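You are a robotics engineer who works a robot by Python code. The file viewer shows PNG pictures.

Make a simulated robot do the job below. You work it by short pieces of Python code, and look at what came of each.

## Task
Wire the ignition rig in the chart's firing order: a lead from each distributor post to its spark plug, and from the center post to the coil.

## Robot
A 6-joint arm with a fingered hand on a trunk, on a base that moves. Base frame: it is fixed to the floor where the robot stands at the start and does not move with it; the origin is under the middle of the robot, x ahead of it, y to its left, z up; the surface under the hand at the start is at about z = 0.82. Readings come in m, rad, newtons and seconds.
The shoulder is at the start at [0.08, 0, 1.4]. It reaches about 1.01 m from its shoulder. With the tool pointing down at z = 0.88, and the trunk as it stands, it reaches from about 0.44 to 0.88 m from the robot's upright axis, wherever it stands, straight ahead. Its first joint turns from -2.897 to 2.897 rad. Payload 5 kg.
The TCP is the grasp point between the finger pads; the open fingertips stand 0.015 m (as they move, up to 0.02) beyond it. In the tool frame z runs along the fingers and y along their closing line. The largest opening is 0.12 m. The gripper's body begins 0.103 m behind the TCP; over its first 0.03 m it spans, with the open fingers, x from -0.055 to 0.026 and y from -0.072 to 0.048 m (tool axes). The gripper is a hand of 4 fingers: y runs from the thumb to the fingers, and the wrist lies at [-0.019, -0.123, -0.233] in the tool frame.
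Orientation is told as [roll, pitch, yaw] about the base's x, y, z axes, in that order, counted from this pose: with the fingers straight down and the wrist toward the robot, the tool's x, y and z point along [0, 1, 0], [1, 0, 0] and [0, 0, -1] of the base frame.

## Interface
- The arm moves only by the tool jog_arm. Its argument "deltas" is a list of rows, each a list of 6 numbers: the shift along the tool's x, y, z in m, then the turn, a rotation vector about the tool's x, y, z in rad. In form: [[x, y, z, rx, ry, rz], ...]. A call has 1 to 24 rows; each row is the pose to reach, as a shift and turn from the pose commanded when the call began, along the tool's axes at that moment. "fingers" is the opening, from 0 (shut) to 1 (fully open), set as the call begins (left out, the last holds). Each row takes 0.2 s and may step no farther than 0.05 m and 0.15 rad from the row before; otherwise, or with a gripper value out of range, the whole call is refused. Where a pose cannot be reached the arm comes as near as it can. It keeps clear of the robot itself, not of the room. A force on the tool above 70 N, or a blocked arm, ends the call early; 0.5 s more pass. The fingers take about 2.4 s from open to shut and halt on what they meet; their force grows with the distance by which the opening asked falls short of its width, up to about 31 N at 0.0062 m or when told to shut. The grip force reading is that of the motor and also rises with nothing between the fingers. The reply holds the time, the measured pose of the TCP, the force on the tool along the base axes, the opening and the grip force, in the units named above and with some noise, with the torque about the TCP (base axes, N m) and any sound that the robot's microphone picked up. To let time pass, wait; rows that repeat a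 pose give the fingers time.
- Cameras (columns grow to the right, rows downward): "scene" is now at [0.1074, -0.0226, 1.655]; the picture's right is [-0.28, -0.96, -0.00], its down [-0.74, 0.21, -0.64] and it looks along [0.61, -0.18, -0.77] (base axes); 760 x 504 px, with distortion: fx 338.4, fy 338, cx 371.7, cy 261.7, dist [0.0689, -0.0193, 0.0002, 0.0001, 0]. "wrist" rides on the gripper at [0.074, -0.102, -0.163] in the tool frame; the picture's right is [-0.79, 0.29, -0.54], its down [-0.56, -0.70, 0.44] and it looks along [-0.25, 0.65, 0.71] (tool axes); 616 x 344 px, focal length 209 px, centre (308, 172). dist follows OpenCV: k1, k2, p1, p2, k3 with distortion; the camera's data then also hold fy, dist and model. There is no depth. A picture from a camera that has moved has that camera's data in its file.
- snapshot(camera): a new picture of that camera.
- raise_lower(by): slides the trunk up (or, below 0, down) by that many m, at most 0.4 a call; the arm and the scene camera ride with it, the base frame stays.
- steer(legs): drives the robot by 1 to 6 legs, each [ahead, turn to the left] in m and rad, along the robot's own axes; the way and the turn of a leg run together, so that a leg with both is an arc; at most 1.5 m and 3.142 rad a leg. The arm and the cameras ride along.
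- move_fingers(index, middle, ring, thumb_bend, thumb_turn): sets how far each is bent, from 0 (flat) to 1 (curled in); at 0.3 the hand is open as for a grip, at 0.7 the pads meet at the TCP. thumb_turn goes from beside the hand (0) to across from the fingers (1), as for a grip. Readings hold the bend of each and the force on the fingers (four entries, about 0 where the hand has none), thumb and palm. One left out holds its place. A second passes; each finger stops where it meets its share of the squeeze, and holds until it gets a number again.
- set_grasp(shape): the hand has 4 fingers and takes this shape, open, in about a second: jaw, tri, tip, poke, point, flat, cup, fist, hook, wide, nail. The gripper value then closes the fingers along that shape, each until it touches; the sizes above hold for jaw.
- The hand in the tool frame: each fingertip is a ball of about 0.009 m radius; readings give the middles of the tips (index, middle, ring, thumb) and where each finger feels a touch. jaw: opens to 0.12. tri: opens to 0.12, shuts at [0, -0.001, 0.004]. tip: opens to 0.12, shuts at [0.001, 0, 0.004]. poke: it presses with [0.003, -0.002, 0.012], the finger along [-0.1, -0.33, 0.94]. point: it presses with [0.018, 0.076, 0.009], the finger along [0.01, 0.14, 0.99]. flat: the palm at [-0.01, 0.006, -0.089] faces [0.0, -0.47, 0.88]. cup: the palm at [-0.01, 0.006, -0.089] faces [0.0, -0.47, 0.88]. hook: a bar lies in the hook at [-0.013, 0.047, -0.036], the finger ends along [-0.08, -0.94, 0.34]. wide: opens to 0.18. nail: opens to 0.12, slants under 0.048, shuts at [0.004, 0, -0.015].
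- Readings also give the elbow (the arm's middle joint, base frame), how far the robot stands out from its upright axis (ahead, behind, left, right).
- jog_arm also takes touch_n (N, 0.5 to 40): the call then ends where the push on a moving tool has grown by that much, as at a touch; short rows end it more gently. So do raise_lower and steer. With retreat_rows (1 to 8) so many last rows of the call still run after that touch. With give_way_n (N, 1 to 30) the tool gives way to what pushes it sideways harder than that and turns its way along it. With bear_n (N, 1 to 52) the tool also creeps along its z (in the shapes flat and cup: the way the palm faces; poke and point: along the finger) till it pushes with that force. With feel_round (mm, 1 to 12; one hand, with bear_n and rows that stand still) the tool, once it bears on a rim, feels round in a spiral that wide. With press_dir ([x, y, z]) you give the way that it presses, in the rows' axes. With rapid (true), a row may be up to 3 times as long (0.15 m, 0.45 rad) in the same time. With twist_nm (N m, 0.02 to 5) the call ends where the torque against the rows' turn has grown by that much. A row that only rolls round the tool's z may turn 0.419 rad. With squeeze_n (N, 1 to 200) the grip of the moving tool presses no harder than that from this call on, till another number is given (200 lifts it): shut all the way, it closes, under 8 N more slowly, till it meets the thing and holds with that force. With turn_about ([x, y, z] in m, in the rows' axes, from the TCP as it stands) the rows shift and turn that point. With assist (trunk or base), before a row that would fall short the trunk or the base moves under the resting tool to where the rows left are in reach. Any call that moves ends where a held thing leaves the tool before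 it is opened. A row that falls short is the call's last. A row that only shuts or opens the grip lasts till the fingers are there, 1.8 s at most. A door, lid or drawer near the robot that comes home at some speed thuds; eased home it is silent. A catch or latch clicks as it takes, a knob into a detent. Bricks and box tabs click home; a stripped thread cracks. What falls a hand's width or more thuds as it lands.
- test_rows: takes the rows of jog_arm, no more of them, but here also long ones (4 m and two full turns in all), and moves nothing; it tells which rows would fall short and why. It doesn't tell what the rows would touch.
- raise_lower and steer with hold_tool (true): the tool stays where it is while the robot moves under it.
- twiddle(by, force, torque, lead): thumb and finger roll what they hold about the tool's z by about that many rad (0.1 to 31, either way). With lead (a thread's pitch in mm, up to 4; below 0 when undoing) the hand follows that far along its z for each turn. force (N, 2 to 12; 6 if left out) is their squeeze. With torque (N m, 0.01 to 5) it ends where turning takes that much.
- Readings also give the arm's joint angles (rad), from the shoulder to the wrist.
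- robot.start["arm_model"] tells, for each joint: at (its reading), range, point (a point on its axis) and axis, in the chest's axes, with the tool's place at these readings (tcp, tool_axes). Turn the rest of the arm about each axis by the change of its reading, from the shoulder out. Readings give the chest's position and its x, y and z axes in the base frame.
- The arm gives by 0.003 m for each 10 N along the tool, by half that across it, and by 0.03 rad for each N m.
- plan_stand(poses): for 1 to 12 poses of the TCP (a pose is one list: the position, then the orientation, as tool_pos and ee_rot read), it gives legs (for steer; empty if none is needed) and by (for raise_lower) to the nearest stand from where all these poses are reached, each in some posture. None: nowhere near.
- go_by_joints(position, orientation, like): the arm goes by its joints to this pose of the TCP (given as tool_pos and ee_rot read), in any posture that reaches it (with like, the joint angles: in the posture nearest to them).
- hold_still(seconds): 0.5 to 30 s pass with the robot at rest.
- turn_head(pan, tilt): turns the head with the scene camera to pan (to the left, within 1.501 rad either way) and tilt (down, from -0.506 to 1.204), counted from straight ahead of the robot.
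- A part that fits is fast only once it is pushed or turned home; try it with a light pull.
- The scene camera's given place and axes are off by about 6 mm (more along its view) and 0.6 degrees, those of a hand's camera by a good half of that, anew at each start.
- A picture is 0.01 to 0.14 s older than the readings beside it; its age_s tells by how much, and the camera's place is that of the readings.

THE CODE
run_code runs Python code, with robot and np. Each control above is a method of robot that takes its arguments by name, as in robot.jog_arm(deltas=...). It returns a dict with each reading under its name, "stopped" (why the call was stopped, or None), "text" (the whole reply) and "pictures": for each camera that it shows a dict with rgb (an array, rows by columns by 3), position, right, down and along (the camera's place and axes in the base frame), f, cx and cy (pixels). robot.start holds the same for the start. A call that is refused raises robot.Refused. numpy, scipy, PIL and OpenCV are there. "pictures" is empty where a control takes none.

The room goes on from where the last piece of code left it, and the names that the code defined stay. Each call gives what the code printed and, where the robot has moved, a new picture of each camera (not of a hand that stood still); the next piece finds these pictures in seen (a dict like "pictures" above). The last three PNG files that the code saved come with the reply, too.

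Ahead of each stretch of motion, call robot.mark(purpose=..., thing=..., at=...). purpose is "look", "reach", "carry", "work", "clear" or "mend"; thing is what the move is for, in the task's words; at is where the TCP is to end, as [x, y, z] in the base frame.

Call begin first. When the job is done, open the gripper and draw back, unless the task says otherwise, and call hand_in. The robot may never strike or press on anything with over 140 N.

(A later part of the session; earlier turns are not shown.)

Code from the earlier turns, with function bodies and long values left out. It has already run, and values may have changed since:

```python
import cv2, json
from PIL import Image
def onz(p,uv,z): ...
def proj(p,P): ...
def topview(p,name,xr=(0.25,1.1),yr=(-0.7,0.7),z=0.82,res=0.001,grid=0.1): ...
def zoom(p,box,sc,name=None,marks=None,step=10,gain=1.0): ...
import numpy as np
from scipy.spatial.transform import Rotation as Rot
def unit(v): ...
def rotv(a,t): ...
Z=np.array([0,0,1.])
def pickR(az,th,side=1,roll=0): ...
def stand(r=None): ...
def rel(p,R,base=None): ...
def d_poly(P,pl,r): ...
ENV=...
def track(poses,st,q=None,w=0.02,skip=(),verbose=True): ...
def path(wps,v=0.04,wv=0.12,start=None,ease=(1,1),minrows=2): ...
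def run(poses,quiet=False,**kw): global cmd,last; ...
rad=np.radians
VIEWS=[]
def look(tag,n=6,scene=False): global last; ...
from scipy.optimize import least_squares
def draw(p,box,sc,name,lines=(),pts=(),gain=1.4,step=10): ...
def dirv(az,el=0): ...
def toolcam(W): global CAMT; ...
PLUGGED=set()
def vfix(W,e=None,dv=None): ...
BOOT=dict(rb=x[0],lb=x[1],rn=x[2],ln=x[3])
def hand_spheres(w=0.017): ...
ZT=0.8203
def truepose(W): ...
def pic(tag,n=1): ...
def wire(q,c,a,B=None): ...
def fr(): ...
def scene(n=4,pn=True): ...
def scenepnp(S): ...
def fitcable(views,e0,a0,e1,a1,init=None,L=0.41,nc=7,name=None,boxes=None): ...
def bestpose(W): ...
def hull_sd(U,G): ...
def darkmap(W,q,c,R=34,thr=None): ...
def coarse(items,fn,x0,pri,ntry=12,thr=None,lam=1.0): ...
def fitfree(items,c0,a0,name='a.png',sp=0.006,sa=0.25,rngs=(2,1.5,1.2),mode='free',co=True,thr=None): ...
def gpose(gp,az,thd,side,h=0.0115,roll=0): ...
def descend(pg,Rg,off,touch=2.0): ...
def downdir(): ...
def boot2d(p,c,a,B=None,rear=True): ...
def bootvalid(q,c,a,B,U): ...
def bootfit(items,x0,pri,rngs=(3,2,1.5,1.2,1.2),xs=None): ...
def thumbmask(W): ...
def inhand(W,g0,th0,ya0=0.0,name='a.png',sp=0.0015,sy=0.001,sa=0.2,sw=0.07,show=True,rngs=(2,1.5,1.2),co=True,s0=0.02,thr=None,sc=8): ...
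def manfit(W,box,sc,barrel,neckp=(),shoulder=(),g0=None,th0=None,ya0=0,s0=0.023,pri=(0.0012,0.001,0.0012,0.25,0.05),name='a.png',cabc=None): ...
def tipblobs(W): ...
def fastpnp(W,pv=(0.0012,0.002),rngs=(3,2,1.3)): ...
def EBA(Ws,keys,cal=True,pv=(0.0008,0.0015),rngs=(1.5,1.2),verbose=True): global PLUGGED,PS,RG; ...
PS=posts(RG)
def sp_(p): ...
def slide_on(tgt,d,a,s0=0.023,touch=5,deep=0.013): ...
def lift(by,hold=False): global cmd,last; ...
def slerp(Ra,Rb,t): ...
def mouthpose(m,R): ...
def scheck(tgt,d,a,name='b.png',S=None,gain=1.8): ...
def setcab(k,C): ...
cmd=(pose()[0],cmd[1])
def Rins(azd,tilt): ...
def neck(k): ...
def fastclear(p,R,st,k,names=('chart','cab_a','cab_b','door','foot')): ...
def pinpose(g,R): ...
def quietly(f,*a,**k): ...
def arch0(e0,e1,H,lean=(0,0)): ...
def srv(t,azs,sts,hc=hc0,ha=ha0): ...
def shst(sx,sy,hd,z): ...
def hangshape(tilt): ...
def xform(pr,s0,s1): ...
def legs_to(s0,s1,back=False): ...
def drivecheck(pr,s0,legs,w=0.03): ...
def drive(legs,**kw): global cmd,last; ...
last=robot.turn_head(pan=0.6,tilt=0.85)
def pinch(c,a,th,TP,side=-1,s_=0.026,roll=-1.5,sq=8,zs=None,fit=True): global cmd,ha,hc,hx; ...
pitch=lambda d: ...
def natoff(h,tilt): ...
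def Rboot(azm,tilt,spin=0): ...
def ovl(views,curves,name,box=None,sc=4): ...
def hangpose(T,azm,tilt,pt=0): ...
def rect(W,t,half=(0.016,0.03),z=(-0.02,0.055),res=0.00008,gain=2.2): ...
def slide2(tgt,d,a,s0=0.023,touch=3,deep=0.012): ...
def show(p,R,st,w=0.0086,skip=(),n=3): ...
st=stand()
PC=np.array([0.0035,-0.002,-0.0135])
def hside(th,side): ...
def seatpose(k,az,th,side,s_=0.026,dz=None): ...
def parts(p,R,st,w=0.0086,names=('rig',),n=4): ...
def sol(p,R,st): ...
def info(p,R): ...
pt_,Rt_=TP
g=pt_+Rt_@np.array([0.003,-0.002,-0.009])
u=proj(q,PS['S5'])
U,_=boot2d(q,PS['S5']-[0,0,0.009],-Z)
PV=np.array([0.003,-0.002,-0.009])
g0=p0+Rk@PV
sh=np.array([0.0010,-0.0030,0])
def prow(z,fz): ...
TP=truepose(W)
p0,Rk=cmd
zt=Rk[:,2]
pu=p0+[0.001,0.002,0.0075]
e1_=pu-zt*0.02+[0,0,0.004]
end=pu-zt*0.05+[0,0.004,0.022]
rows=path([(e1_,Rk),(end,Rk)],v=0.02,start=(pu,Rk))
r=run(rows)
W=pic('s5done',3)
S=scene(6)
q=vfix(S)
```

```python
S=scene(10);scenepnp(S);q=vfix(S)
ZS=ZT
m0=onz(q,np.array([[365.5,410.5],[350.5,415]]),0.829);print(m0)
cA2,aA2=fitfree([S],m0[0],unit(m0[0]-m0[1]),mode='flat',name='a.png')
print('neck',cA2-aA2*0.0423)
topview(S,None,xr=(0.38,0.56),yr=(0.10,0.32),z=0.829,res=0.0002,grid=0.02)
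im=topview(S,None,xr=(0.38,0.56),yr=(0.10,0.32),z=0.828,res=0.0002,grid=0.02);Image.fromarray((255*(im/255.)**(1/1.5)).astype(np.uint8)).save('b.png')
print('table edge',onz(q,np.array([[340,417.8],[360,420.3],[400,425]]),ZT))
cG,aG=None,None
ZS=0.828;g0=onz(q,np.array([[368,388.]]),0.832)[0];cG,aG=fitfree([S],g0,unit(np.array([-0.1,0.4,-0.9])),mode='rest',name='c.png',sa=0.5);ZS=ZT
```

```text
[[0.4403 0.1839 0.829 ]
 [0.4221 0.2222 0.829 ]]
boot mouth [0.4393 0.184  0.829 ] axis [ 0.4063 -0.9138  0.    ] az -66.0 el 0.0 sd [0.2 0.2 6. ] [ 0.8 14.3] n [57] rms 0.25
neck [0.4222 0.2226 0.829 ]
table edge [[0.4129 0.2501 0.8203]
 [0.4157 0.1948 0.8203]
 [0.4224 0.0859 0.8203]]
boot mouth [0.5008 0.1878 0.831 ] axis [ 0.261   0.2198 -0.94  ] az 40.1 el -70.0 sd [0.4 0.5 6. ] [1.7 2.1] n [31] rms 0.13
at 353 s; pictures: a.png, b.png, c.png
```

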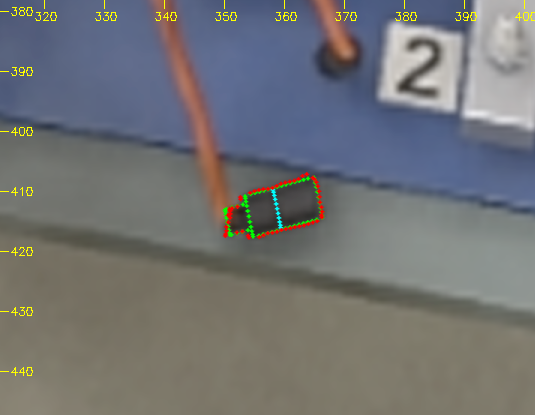

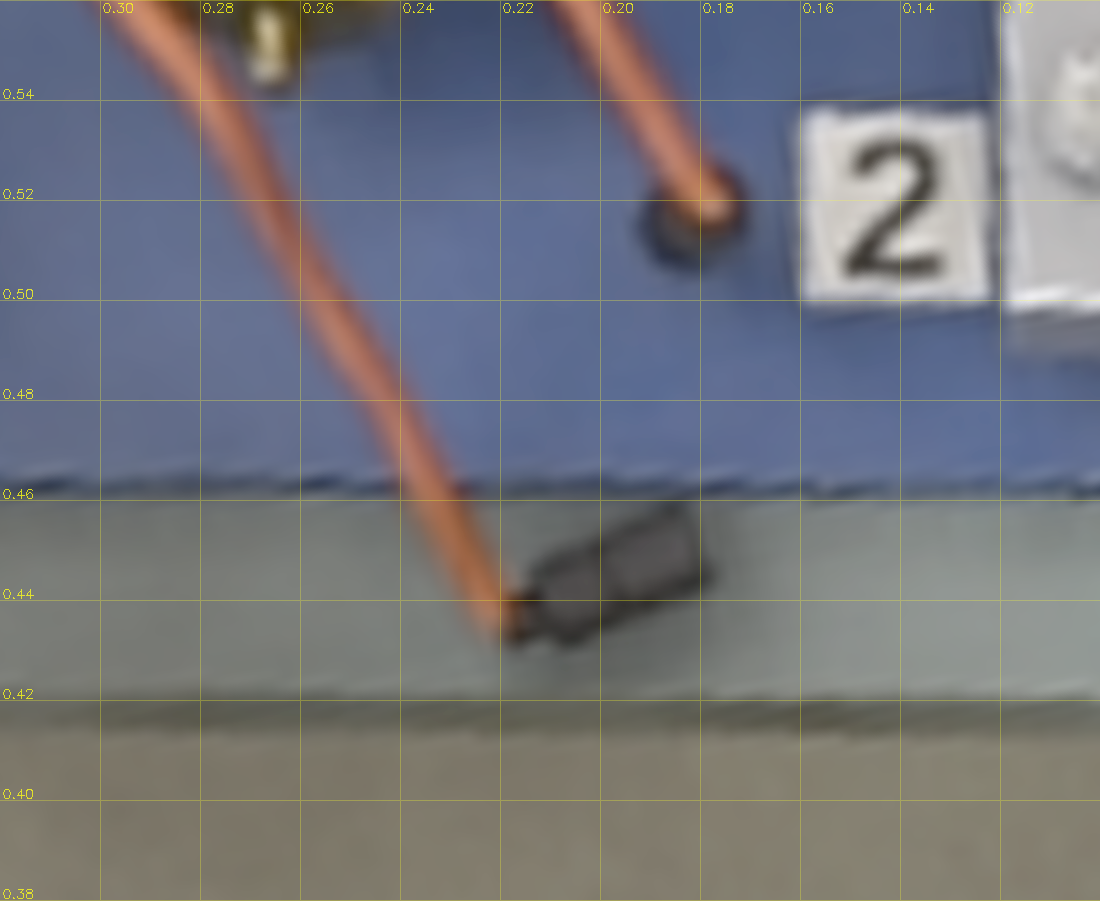

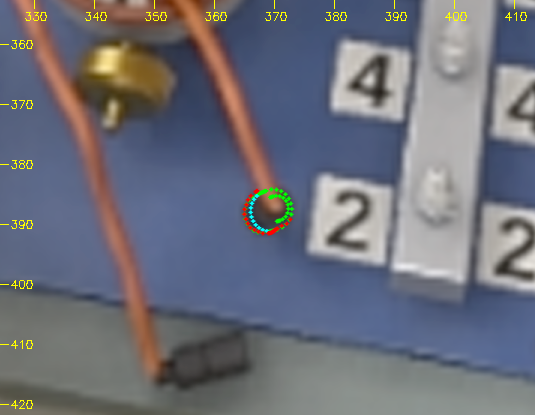

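```python
st=stand()
bootG=np.array([cG,cG-aG*0.042]);ENV['bootG']=lambda P:d_poly(P,bootG,0.0087)
e1=cG-aG*0.0423
init=np.array([neck('S7')+[-0.01,-0.01,0.05],[0.68,0.39,1.02],[0.64,0.35,1.03],[0.60,0.30,1.01],[0.565,0.255,0.98],[0.53,0.215,0.94],e1+[0.015,0.02,0.035]])
CG=fitcable([S,W],neck('S7'),-Z,e1,unit(e1-init[-1]),init=init);setcab('e',CG)
e1=cA2-aA2*0.0423
init=np.array([neck('S5')+[-0.008,-0.01,0.04],[0.61,0.375,0.99],[0.575,0.335,0.98],[0.545,0.305,0.945],[0.515,0.28,0.905],[0.485,0.258,0.87],e1+[0.03,0.014,0.012]])
CA=fitcable([S,W],neck('S5'),-Z,e1,unit(e1-init[-1]),init=init,name='a.png');setcab('c',CA)
Ca=fitcable([S],neck('C'),-Z,neck('coil')-[0,0,0.003],-Z,init=arch0(neck('C'),neck('coil'),0.15,(0.015,0.06)));setcab('a',Ca)
print(np.round(CA[::6],3));print(np.round(Ca[::6],3))
azA=np.arctan2(aA2[1],aA2[0]);nA=np.cross(Z,aA2)
for th in(10,21,30):
    for zt_ in(1.555,1.50):
        pg,Rg=gpose(cA2-aA2*0.026-nA*0.005,azA,th,1,h=0.0105)
        print(th,zt_,sol(pg,Rg,st[:3]+(zt_,)),parts(pg,Rg,st,0.028,names=('rig','cab_e','cab_c','bootG')))
```

```text
[[0.646 0.422 0.932]
 [0.639 0.406 0.967]
 [0.616 0.378 0.981]
 [0.586 0.349 0.987]
 [0.555 0.321 0.989]
 [0.526 0.298 0.973]
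 [0.512 0.283 0.938]
 [0.505 0.275 0.898]
 [0.484 0.261 0.865]
 [0.451 0.24  0.842]]
[[0.611 0.263 1.016]
 [0.627 0.276 1.051]
 [0.641 0.295 1.084]
 [0.647 0.307 1.124]
 [0.669 0.313 1.153]
 [0.708 0.32  1.15 ]
 [0.735 0.311 1.12 ]
 [0.748 0.279 1.096]
 [0.747 0.245 1.071]
 [0.746 0.219 1.037]]
10 1.555 [-0.88 -0.35  1.71 -0.23 -0.71  0.08] m-0.08 | [-0.88 -0.35  1.71  2.91  0.71 -3.06] m-0.08 [('cab_c:index', 2), ('cab_c:itip', 5), ('bootG:curl', 8), ('cab_e:curl', 14)]
10 1.5 [-0.88 -0.39  1.89 -0.2  -0.86  0.04] m-0.12 | [-0.88 -0.39  1.89  2.94  0.86 -3.1 ] m-0.12 [('cab_c:index', 2), ('cab_c:itip', 5), ('bootG:curl', 8), ('cab_e:curl', 14)]
21 1.555 [-1.06 -0.34  1.67 -0.59 -0.81  0.38] m-0.07 | [-1.06 -0.34  1.67  2.55  0.81 -2.76] m-0.07 [('cab_c:index', -3), ('cab_c:itip', 5), ('bootG:curl', 14), ('cab_c:curl', 16)]
21 1.5 [-1.06 -0.37  1.86 -0.52 -0.94  0.27] m-0.10 | [-1.06 -0.37  1.86  2.62  0.94 -2.87] m-0.10 [('cab_c:index', -3), ('cab_c:itip', 5), ('bootG:curl', 14), ('cab_c:curl', 16)]
30 1.555 [-1.2  -0.31  1.62 -0.8  -0.93  0.54] m-0.04 | [-1.2  -0.31  1.62  2.34  0.93 -2.61] m-0.04 [('cab_c:index', -6), ('cab_c:itip', 5), ('cab_c:curl', 13), ('rig:index', 18)]
30 1.5 [-1.2  -0.35  1.81 -0.73 -1.04  0.41] m-0.08 | [-1.2  -0.35  1.81  2.41  1.04 -2.74] m-0.08 [('cab_c:index', -6), ('cab_c:itip', 5), ('cab_c:curl', 13), ('rig:index', 18)]
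at 353 s; pictures: a.png
```

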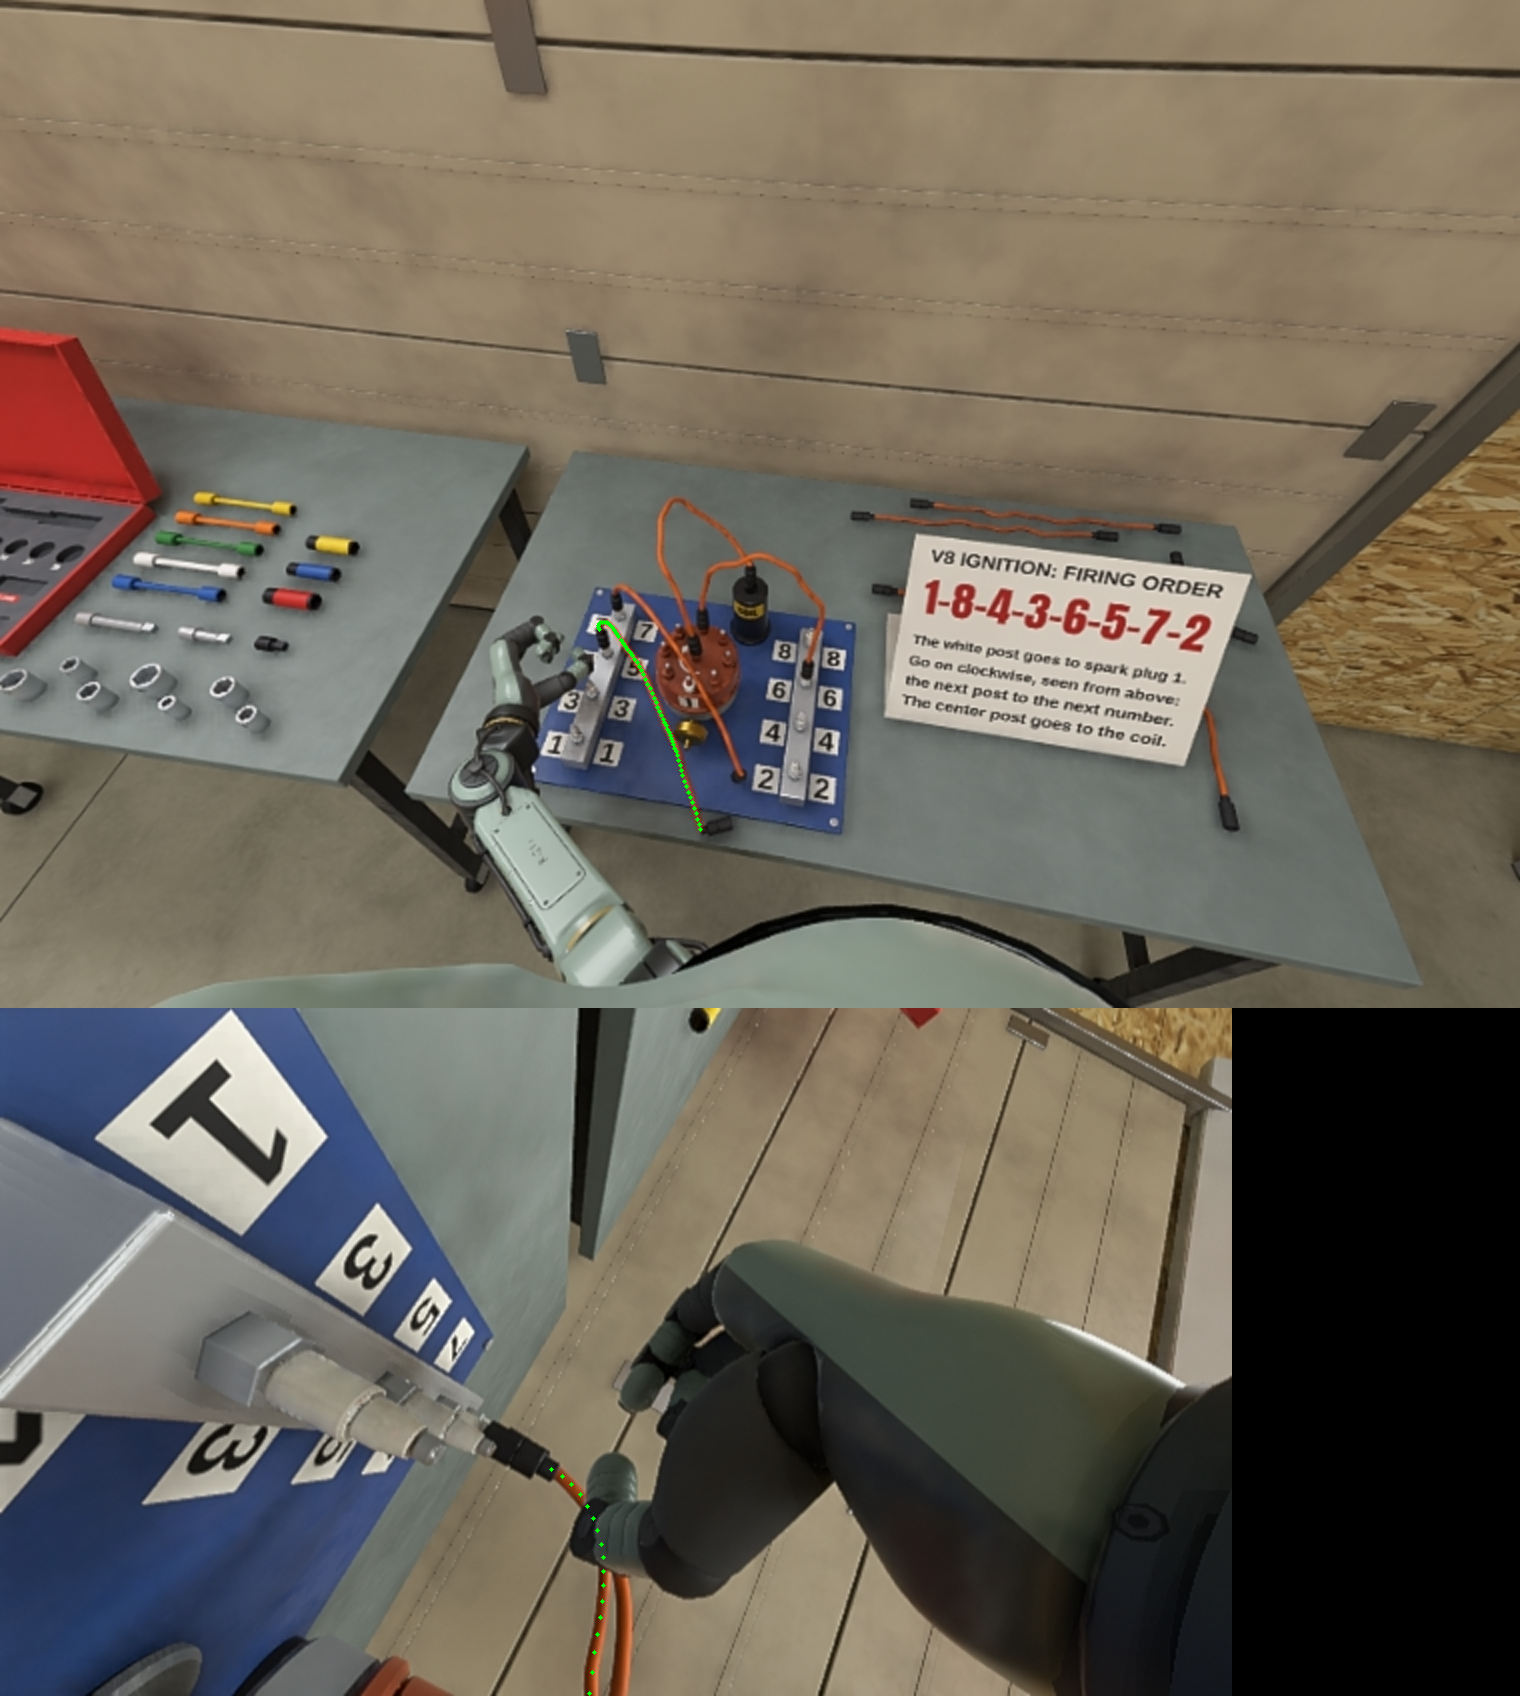

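```python
Wg=[v for v in VIEWS if v['tag']=='mS5'][0];tq=toolcam(Wg);ims=[]
for th in(21,35,48):
    h=hside(th,1);m=PC+h*0.026
    U,_=boot2d(tq,m,h)
    ims.append(draw(Wg,(280,180,370,260),5,None,lines=[(L,(0,200,255)) for L in wire(tq,m,h)]+[(proj(tq,[m+h*0.004,m+h*0.03]),(255,0,255))],pts=[(U,(0,255,0))],gain=1.6))
Image.fromarray(np.hstack(ims)).save('a.png')
def trow(p,R):
    r=robot.test_rows(deltas=[rel(p,R,cmd)]);return r['text'][:400].replace('\n',' | ')
for th in(21,30):
    pg,Rg=gpose(cA2-aA2*0.026-nA*0.005,azA,th,1,h=0.0105);print('+1',th,trow(pg,Rg))
for th in(0,10,21):
    for da in(0,-12):
        pg,Rg=gpose(cA2-aA2*0.026-nA*0.006,azA+rad(da),th,-1,h=0.0105);print('-1',th,da,sol(pg,Rg,st),parts(pg,Rg,st,0.028,names=('rig','cab_e','cab_c','bootG','board')))
```

```text
+1 21 every row is in reach | fingertips at the last pose, as now bent (base frame): [[0.447, 0.217, 0.829], [0.423, 0.207, 0.873], [0.426, 0.189, 0.89], [0.406, 0.198, 0.83]]
+1 30 every row is in reach | fingertips at the last pose, as now bent (base frame): [[0.447, 0.216, 0.829], [0.42, 0.213, 0.872], [0.422, 0.198, 0.892], [0.406, 0.198, 0.83]]
-1 0 0 [-0.88  0.27  1.04  0.02 -1.95 -3.12] m-0.12 | [-0.88  0.27  1.04 -3.13  1.95  0.02] m-0.26 [('board:ttip', -6), ('board:thumb', -4), ('cab_c:ttip', 4), ('cab_c:thumb', 5)]
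-1 0 -12 [-0.82  0.27  1.03  0.11 -1.94 -2.96] m0.04 | [-0.82  0.27  1.03 -3.03  1.94  0.18] m-0.17 [('board:ttip', -6), ('board:thumb', -4), ('cab_c:ttip', 9), ('cab_c:curl', 9)]
-1 10 0 [-0.96  0.28  0.99 -0.08 -1.94 -2.98] m0.02 | [-0.96  0.28  0.99  3.06  1.94  0.16] m-0.20 [('board:ttip', -6), ('board:thumb', -4), ('cab_c:wrist', 2), ('cab_c:thumb', 3)]
-1 10 -12 [-0.9   0.31  0.96  0.02 -1.93 -2.83] m0.08 | [-0.9   0.31  0.96 -3.12  1.93  0.31] m-0.26 [('board:ttip', -6), ('board:thumb', -4), ('cab_c:wrist', -4), ('cab_c:curl', 7)]
-1 21 0 [-1.04  0.33  0.88 -0.18 -1.91 -2.83] m0.10 | [-1.04  0.33  0.88  2.96  1.91  0.31] m-0.10 [('board:ttip', -6), ('board:thumb', -4), ('cab_c:thumb', -1), ('cab_c:ttip', 4)]
-1 21 -12 [-0.98  0.37  0.8  -0.08 -1.9  -2.68] m0.11 | [-0.98  0.37  0.8   3.06  1.9   0.46] m-0.20 [('cab_c:wrist', -14), ('board:ttip', -6), ('board:thumb', -4), ('cab_c:curl', 4)]
at 353 s; pictures: scene, wrist, a.png
```

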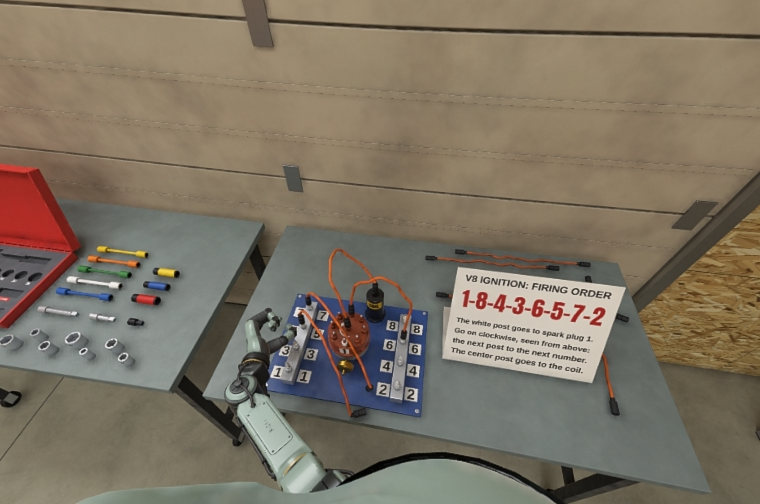

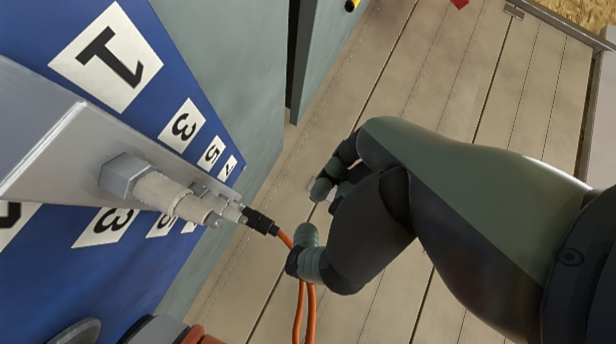

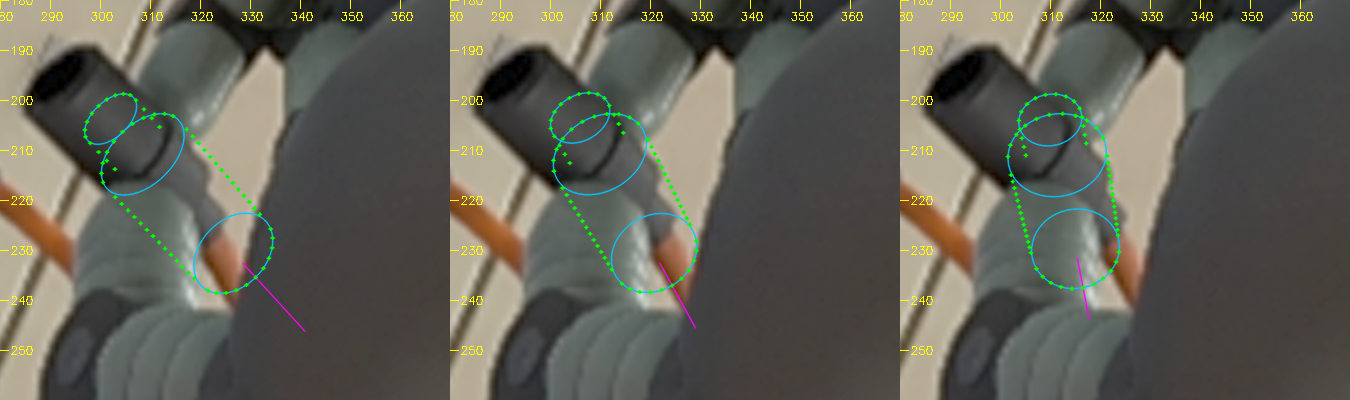

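```python
gpA=cA2-aA2*0.0255
pg,Rg=gpose(gpA,azA,21,1,h=0.0105,roll=rad(1.5)*1)
hov=(pg+[0,0,0.020],Rg)
R_a=cmd[1]
wp=[(np.array([0.555,0.44,0.985]),slerp(R_a,Rg,0.15)),(np.array([0.465,0.37,0.975]),slerp(R_a,Rg,0.55)),(np.array([0.425,0.255,0.92]),slerp(R_a,Rg,0.9)),(hov[0]+[0,0.003,0.03],Rg),hov]
rows=path(wp,v=0.04,wv=0.12)
t=track(rows,st,w=0.025)
print(robot.test_rows(deltas=[rel(p,R,cmd) for p,R in rows])['text'][:200])
S_,N=hand_spheres(0.023);print('tips',np.round(pg+S_[:2,:3]@Rg.T,4))
```

```text
rows 14 joint margin -0.10 (11, 1) max dq 0.13 end q [-1.06 -0.35  0.    1.73 -0.58 -0.82  0.36] 
 clear [(0.0081, 'cab_c', 'index', 13), (0.013, 'rig', 'index', 12), (0.0175, 'board', 'index', 13), (0.0188, 'bootG', 'curl', 13), (0.0199, 'cab_e', 'curl', 13), (0.0242, 'table', 'index', 13)]
every row is in reach
fingertips at the last pose, as now bent (base frame): [[0.452, 0.218, 0.85], [0.426, 0.208, 0.893], [0.429, 0.19, 0.91], [0.411, 0.199, 0.85]]
tips [[0.446  0.2158 0.8294]
 [0.4097 0.1989 0.8307]]
at 353 s; pictures: scene, wrist
```

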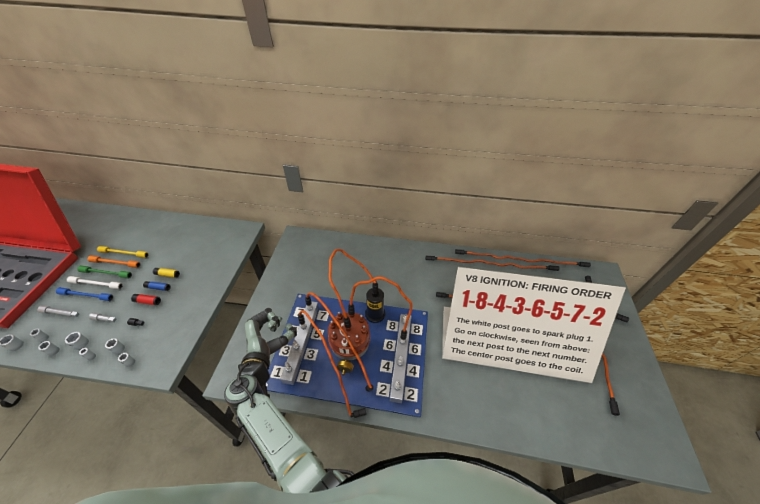

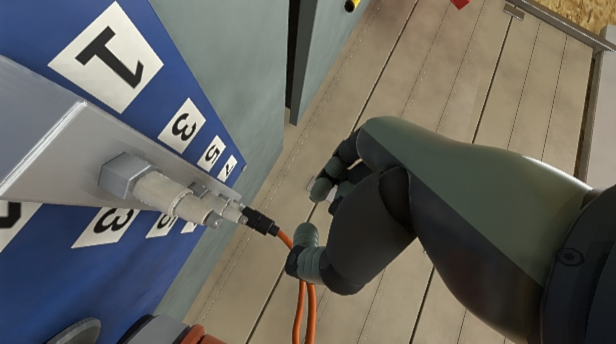

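```python
robot.mark(purpose="reach",thing="free boot of plug 5's lead",at=list(map(float,pg)))
r=run(rows,fingers=0.195)
W=pic('hovA2',3);TP,n=bestpose(W);print(n,'true-cmd',(TP[0]-cmd[0])*1000, np.degrees(Rot.from_matrix(TP[1]@cmd[1].T).as_rotvec()))
ft=np.array(last['fingertips']);print(np.round(TP[0]+ft[[0,3]]@TP[1].T,4),last['gripper_width'])
q=vfix(W);U,_=boot2d(q,cA2,aA2)
draw(W,(260,170,370,280),8,'a.png',pts=[(U,(0,255,0))],lines=[(proj(q,np.array([[0.45,y,0.828] for y in np.linspace(0.1,0.3,20)])),(255,0,255))],gain=1.6);None
```

```text
t 356.3 stop None pos [0.4377 0.2032 0.8352] err [ 4.4  3.5 -1.3] [-0.    -0.003 -0.001] F [0.2, -0.1, 0.8] w 0.0236 gf 0.0
   {"joints allow a turn about the tool's z of": [2.443, -3.316]}
143 true-cmd [ 4.8848  3.8852 -0.4602] [-0.0122 -0.2741  0.0474]
[[0.4527 0.2204 0.8494]
 [0.4142 0.2028 0.8493]] 0.0236
at 356 s; pictures: scene, wrist, a.png
```

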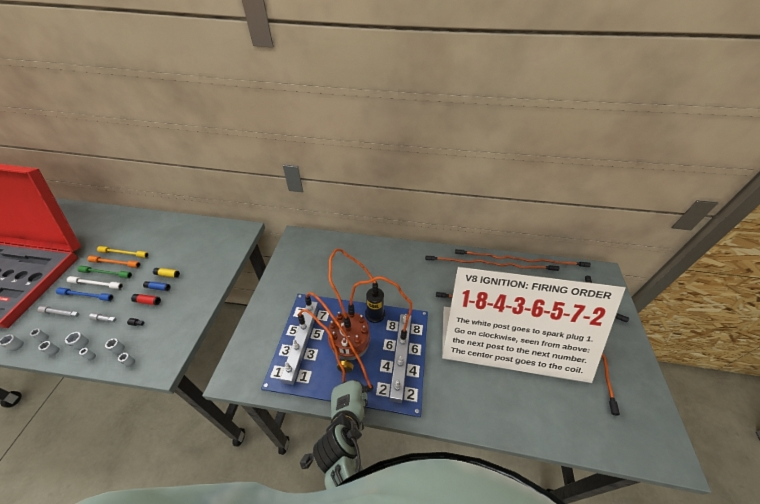

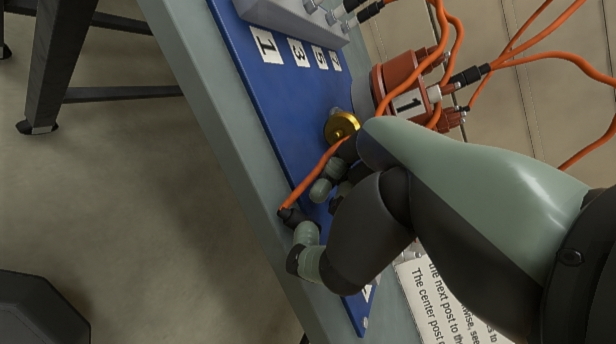

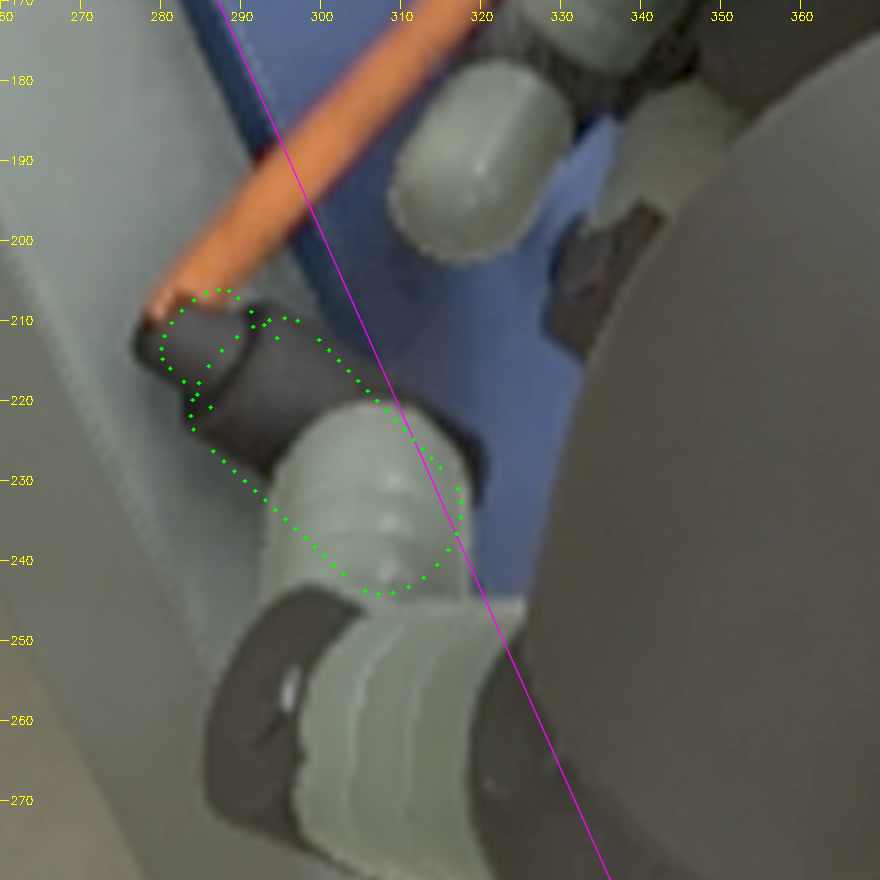

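```python
print(last['joint angles'],stand())
W=look('hovA2b',6);TP,n=bestpose(W)
c,a=fitfree([S,W],cA2,aA2,mode='free',name='a.png',sa=0.4,rngs=(3,2,1.5,1.2))
c1,a1=fitfree([W],cA2+[0.002,0,0],dirv(rad(-55)),mode='flat',name='b.png',sa=0.4,rngs=(3,2,1.5,1.2))
```

```text
[-1.065, -0.34, 0.0, 1.719, -0.595, -0.822, 0.375] (0.0354, 0.1113, np.float64(-0.43851198951735254), 1.5559)
boot mouth [0.4552 0.2025 0.8199] axis [ 0.9261 -0.377   0.0123] az -22.2 el 0.7 sd [0.5 0.3 0.7] [2.3 6.1] n [26, 20] rms 0.63
boot mouth [0.4538 0.2056 0.829 ] axis [ 0.9581 -0.2865  0.    ] az -16.6 el 0.0 sd [0.3 0.2 6. ] [ 1.2 22.9] n [22] rms 0.79
at 356 s; pictures: a.png, b.png
```

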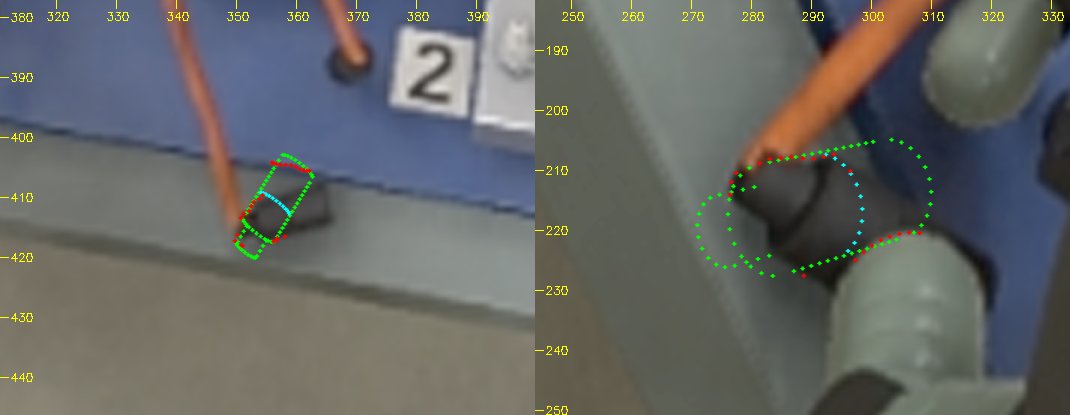

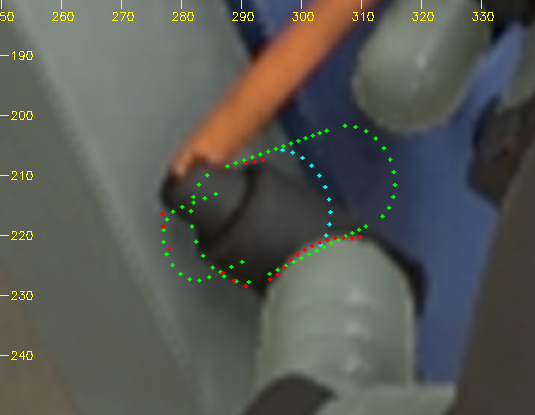

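```python
a0=dirv(azA,rad(16));sh0=cA2-aA2*0.032;c0=sh0+a0*0.032+[-0.002,0,0]
c,a=fitfree([S,W],c0,a0,mode='free',name='a.png',sa=0.15,sp=0.003,rngs=(1.8,1.4,1.1),co=False)
q=vfix(W);U,_=boot2d(q,c,a)
draw(W,(265,195,335,250),14,'b.png',pts=[(U,(0,255,0))],gain=2.2);print(c-a*0.032,c-a*0.0423)
```

```text
boot mouth [0.436  0.185  0.8379] axis [ 0.2702 -0.8871  0.3742] az -73.1 el 22.0 sd [0.2 0.2 0.3] [1.  1.8] n [55, 21] rms 0.26
[0.4274 0.2134 0.8259] [0.4246 0.2225 0.8221]
at 356 s; pictures: a.png, b.png
```

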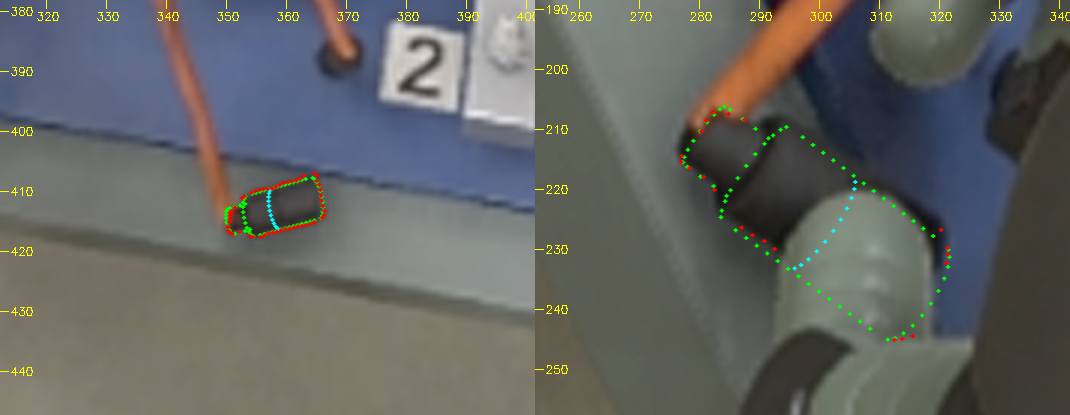

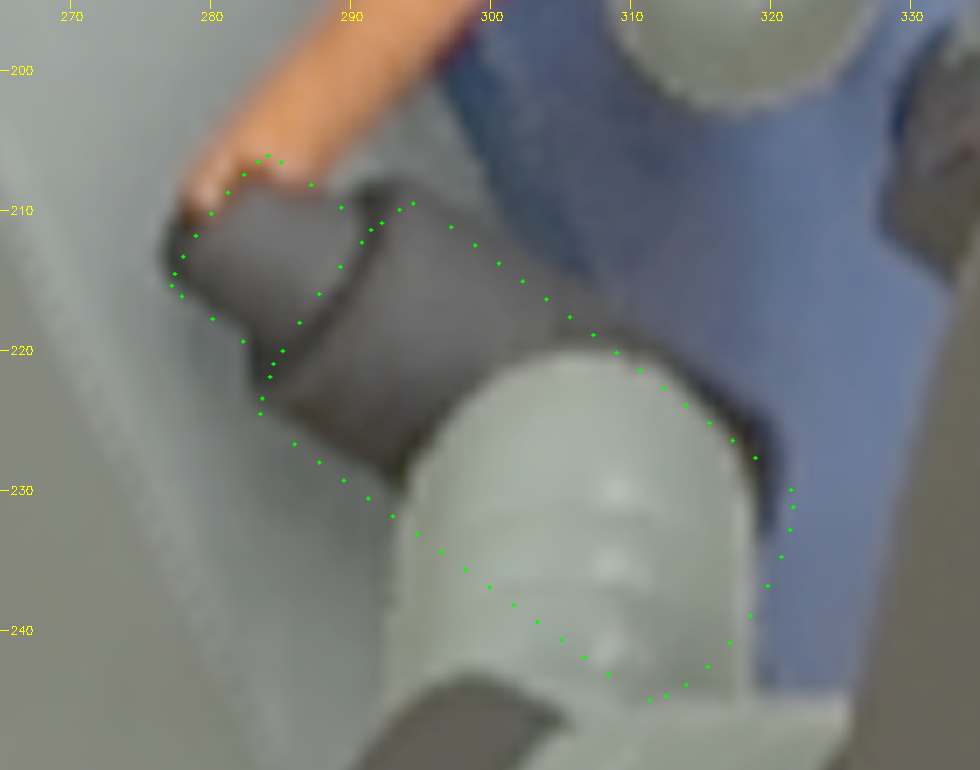

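```python
azB=rad(-71);aB=dirv(azB,rad(18));nB=np.cross(Z,dirv(azB));mB=np.array([0.4352,0.185,0.8387]);gB=mB-aB*0.0255
ft=np.array(last['fingertips']);it=ft[0];tt=ft[3]
for roll in(-4,0,4):
    Rg=pickR(azB,rad(38),1,rad(roll));print(roll,'thumb-index dz',((Rg@(tt-it))[2]*1000).round(1),sol(gB+nB*0.0145-Rg@it,Rg,st).split('|')[0])
Rg=pickR(azB,rad(38),1,rad(4))
if (Rg@(tt-it))[2]>0: Rg=pickR(azB,rad(38),1,rad(-4))
def ipose(dn,z,R=None):
    R=Rg if R is None else R
    return (np.r_[(gB+nB*dn)[:2],z]-R@it,R)
w=[ipose(0.0215,0.8455,slerp(cmd[1],Rg,0.55)),ipose(0.020,0.8405),ipose(0.0165,0.8368),ipose(0.0148,0.8340),ipose(0.0142,0.8320),ipose(0.0142,0.8305)]
rows=[(0.5*(cmd[0]+w[0][0])+[0.002,0.001,0],slerp(cmd[1],Rg,0.25))]+[w[0],ipose(0.0208,0.843,slerp(cmd[1],Rg,0.85))]+w[1:]
t=track(rows,st,w=0.0236);print([parts(p,R,st,0.0236,names=('board','cab_c','table'),n=3) for p,R in rows[-3:]])
print(robot.test_rows(deltas=[rel(p,R,cmd) for p,R in rows])['text'][:200])
```

```text
-4 thumb-index dz 4.3 [-1.3  -0.23  1.54 -0.88 -1.17  0.58] m0.04 
0 thumb-index dz 1.3 [-1.33 -0.24  1.52 -0.95 -1.14  0.69] m0.03 
4 thumb-index dz -1.6 [-1.36 -0.26  1.5  -1.02 -1.12  0.8 ] m0.01 
rows 8 joint margin -0.01 (2, 1) max dq 0.14 end q [-1.36 -0.26  0.    1.5  -1.02 -1.12  0.8 ] 
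 clear [(-0.0053, 'cab_c', 'index', 7), (-0.0022, 'board', 'index', 7), (0.0045, 'table', 'index', 7), (0.0116, 'rig', 'index', 0), (0.0202, 'bootG', 'curl', 0), (0.0211, 'cab_e', 'curl', 0)]
[[('cab_c:index', -4), ('board:index', 0), ('board:itip', 1)], [('cab_c:index', -5), ('board:index', -2), ('board:itip', 0)], [('cab_c:index', -5), ('board:index', -3), ('board:itip', -1)]]
every row is in reach
fingertips at the last pose, as now bent (base frame): [[0.443, 0.214, 0.831], [0.413, 0.217, 0.87], [0.411, 0.204, 0.891], [0.403, 0.199, 0.829]]
at 356 s; pictures: scene, wrist
```

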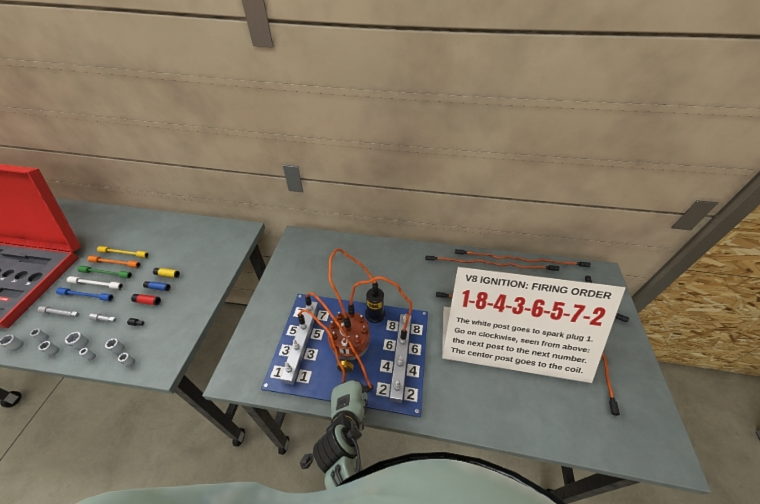

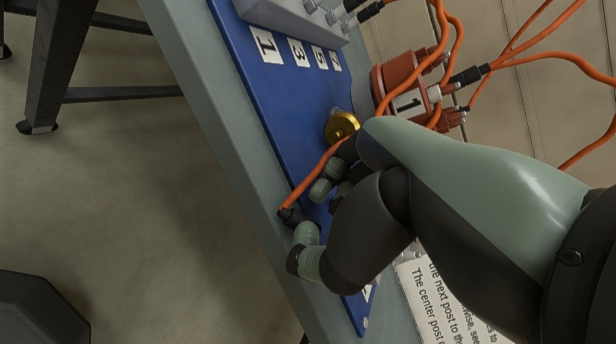

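```python
Rg=pickR(azB,rad(38),1,rad(6))
w=[ipose(0.0215,0.8455,slerp(cmd[1],Rg,0.55)),ipose(0.020,0.8405),ipose(0.0165,0.8368),ipose(0.0148,0.8340),ipose(0.0142,0.8320),ipose(0.0142,0.8305)]
rows=[(0.5*(cmd[0]+w[0][0])+[0.002,0.001,0],slerp(cmd[1],Rg,0.25))]+[w[0],ipose(0.0208,0.843,slerp(cmd[1],Rg,0.85))]+w[1:]
r=run(rows,touch_n=2.5)
W=pic('preA2',4);TP,n=bestpose(W);print(n,'true-cmd',(TP[0]-cmd[0])*1000)
ft=np.array(last['fingertips']);print(np.round(TP[0]+ft[[0,3]]@TP[1].T,4))
q=vfix(W);U,_=boot2d(q,mB-nB*0.003,aB)
draw(W,(270,175,350,255),12,'a.png',pts=[(U,(0,255,0))],gain=2.0);None
```

```text
t 358.1 stop stopped in row 7: the force on the tool changed by as much as was asked; the commanded pose now lies on the row's line, as far along as the tool got pos [0.4336 0.1978 0.8269] err [0. 0. 0.] [0. 0. 0.] F [-1.0, -0.3, -0.3] w 0.0238 gf 0.0
   {"joints allow a turn about the tool's z of": [1.745, -3.491], 'stopped in row 7': "the force on the tool changed by as much as was asked; the commanded pose now lies on the row's line, as far along as the tool got"}
100 true-cmd [2.7405 0.1681 0.146 ]
[[0.4504 0.2164 0.8387]
 [0.4106 0.2025 0.8352]]
at 358 s; pictures: scene, wrist, a.png
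```

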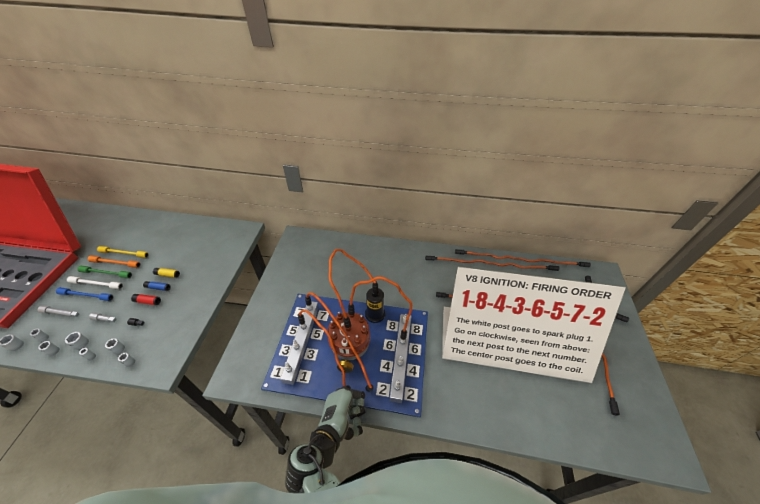

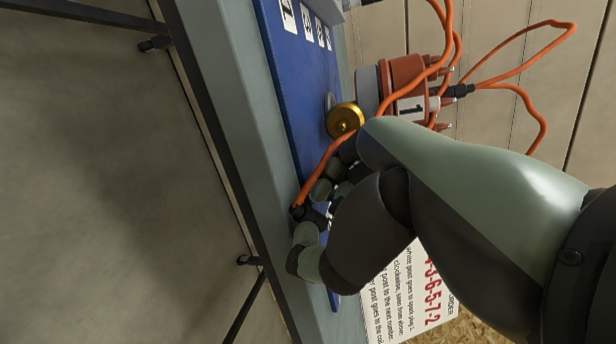

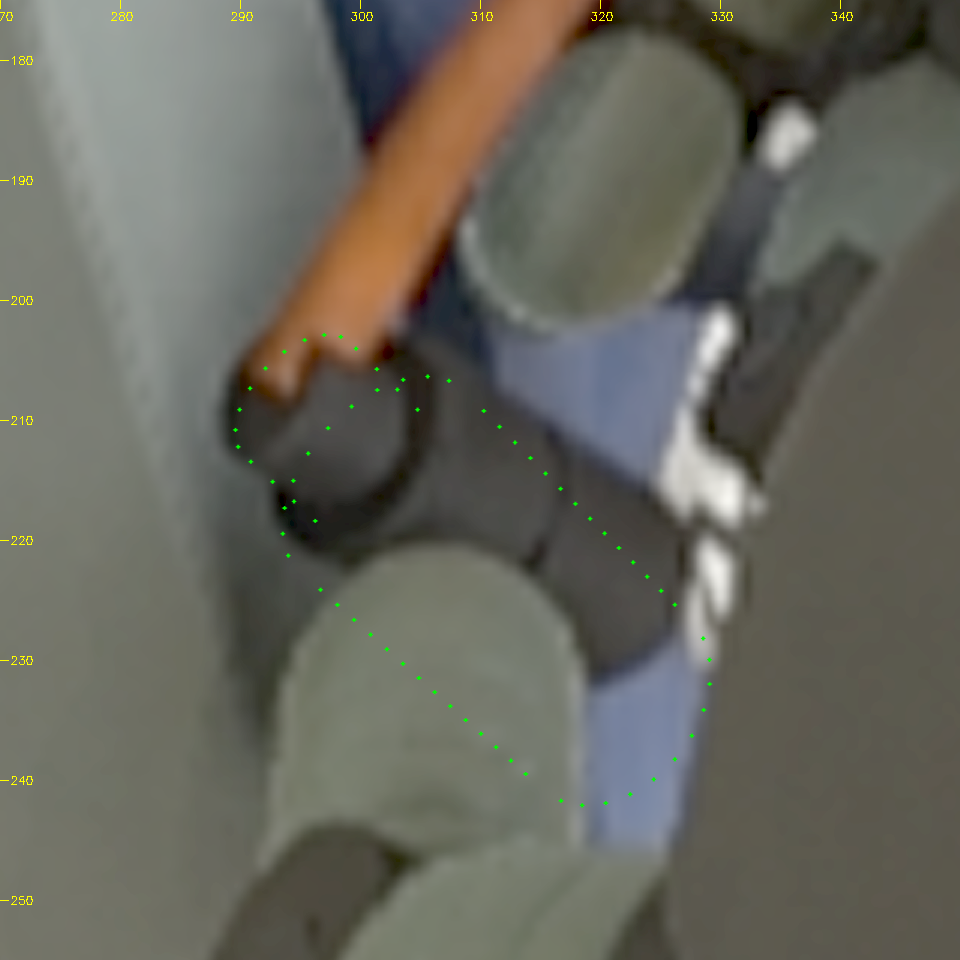

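```python
def sil(q,c,a,n=48):
    a=unit(a);u=unit(np.cross(a,[0.3,0.2,0.93]));v=np.cross(a,u);t=np.linspace(0,2*np.pi,n,endpoint=False)[:,None];cir=np.cos(t)*u+np.sin(t)*v
    B=BOOT;out=[]
    for s0,s1,r_ in((0,B['lb'],B['rb']),(B['lb'],B['lb']+B['ln'],B['rn'])):
        U=proj(q,np.r_[c-a*s0+cir*r_,c-a*s1+cir*r_]).astype(np.float32);out.append(cv2.convexHull(U))
    return out
def manfit(items,c0,a0,sp=0.004,sa=0.4,extra=None,name='a.png',sc=12):
    """items: list of (picture, camera, body outline points, neck outline points)"""
    a0=unit(a0);u=unit(np.cross(a0,[0.3,0.2,0.93]));v=np.cross(a0,u)
    def fn(x):
        a=unit(a0+x[3]*u+x[4]*v);return x[:3]+a*0.025,a
    x0=np.r_[np.array(c0)-a0*0.025,0,0]
    def res(x):
        c,a=fn(x);r=[]
        for W,q,Pb,Pn in items:
            hb,hn=sil(q,c,a)
            r+=[cv2.pointPolygonTest(hb,(float(p[0]),float(p[1])),True)/0.35 for p in Pb]+[cv2.pointPolygonTest(hn,(float(p[0]),float(p[1])),True)/0.35 for p in Pn]
        r+=list((x-x0)/np.r_[[sp]*3,[sa]*2])
        if extra: r+=list(extra(c,a))
        return np.array(r)
    def jac(x):
        h=np.r_[[1e-4]*3,[4e-3]*2];return np.array([(res(x+np.eye(5)[k]*h[k])-res(x-np.eye(5)[k]*h[k]))/(2*h[k]) for k in range(5)]).T
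    o=least_squares(res,x0,jac=jac,x_scale=[.001]*3+[.04]*2,loss='soft_l1');c,a=fn(o.x)
    sd=np.sqrt(np.diag(np.linalg.inv(o.jac.T@o.jac)))
    print('mouth',np.round(c,4),'az %.1f el %.1f'%(np.degrees(np.arctan2(a[1],a[0])),np.degrees(np.arcsin(a[2]))),'sd',np.round(sd[:3]*1000,1),np.round(np.degrees(sd[3:]),1),'rms px %.2f'%(0.35*np.sqrt(np.mean(o.fun[:sum(len(i[2])+len(i[3]) for i in items)]**2))))
    if name:
        W,q,Pb,Pn=items[0];m=proj(q,c-a*0.02);H=sil(q,c,a)
        draw(W,(m[0]-36,m[1]-32,m[0]+36,m[1]+32),sc,name,lines=[(np.r_[h[:,0],h[:1,0]],(0,255,0)) for h in H],pts=[(np.array(list(Pb)+list(Pn),float),(255,0,0))],gain=2.0)
    return c,a
Pb=[(293,217.5),(294.5,220),(297,221.7),(305,203.5),(312,207.8),(316,210.5),(320,213.2),(324,215.8),(326.8,219),(327,223),(325,228.5),(321,231.7)]
Pn=[(288.5,210),(289.5,212.8),(291.5,214.5),(290,205.8)]
rest=lambda c,a:[((c-a*0.032)[2]-(ZT+0.0087*np.sqrt(1-a[2]**2)))/0.001]
c,a=manfit([(W,q,Pb,Pn)],mB,dirv(rad(-60),rad(20)),extra=rest);print('pinch pt',c-a*0.0255,'neck',c-a*0.0423)
```

```text
mouth [0.4411 0.189  0.8358] az -55.7 el 14.2 sd [1.7 1.2 0.8] [1.  0.9] rms px 0.12
pinch pt [0.4272 0.2094 0.8296] neck [0.418  0.2228 0.8255]
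at 358 s; pictures: a.png
```

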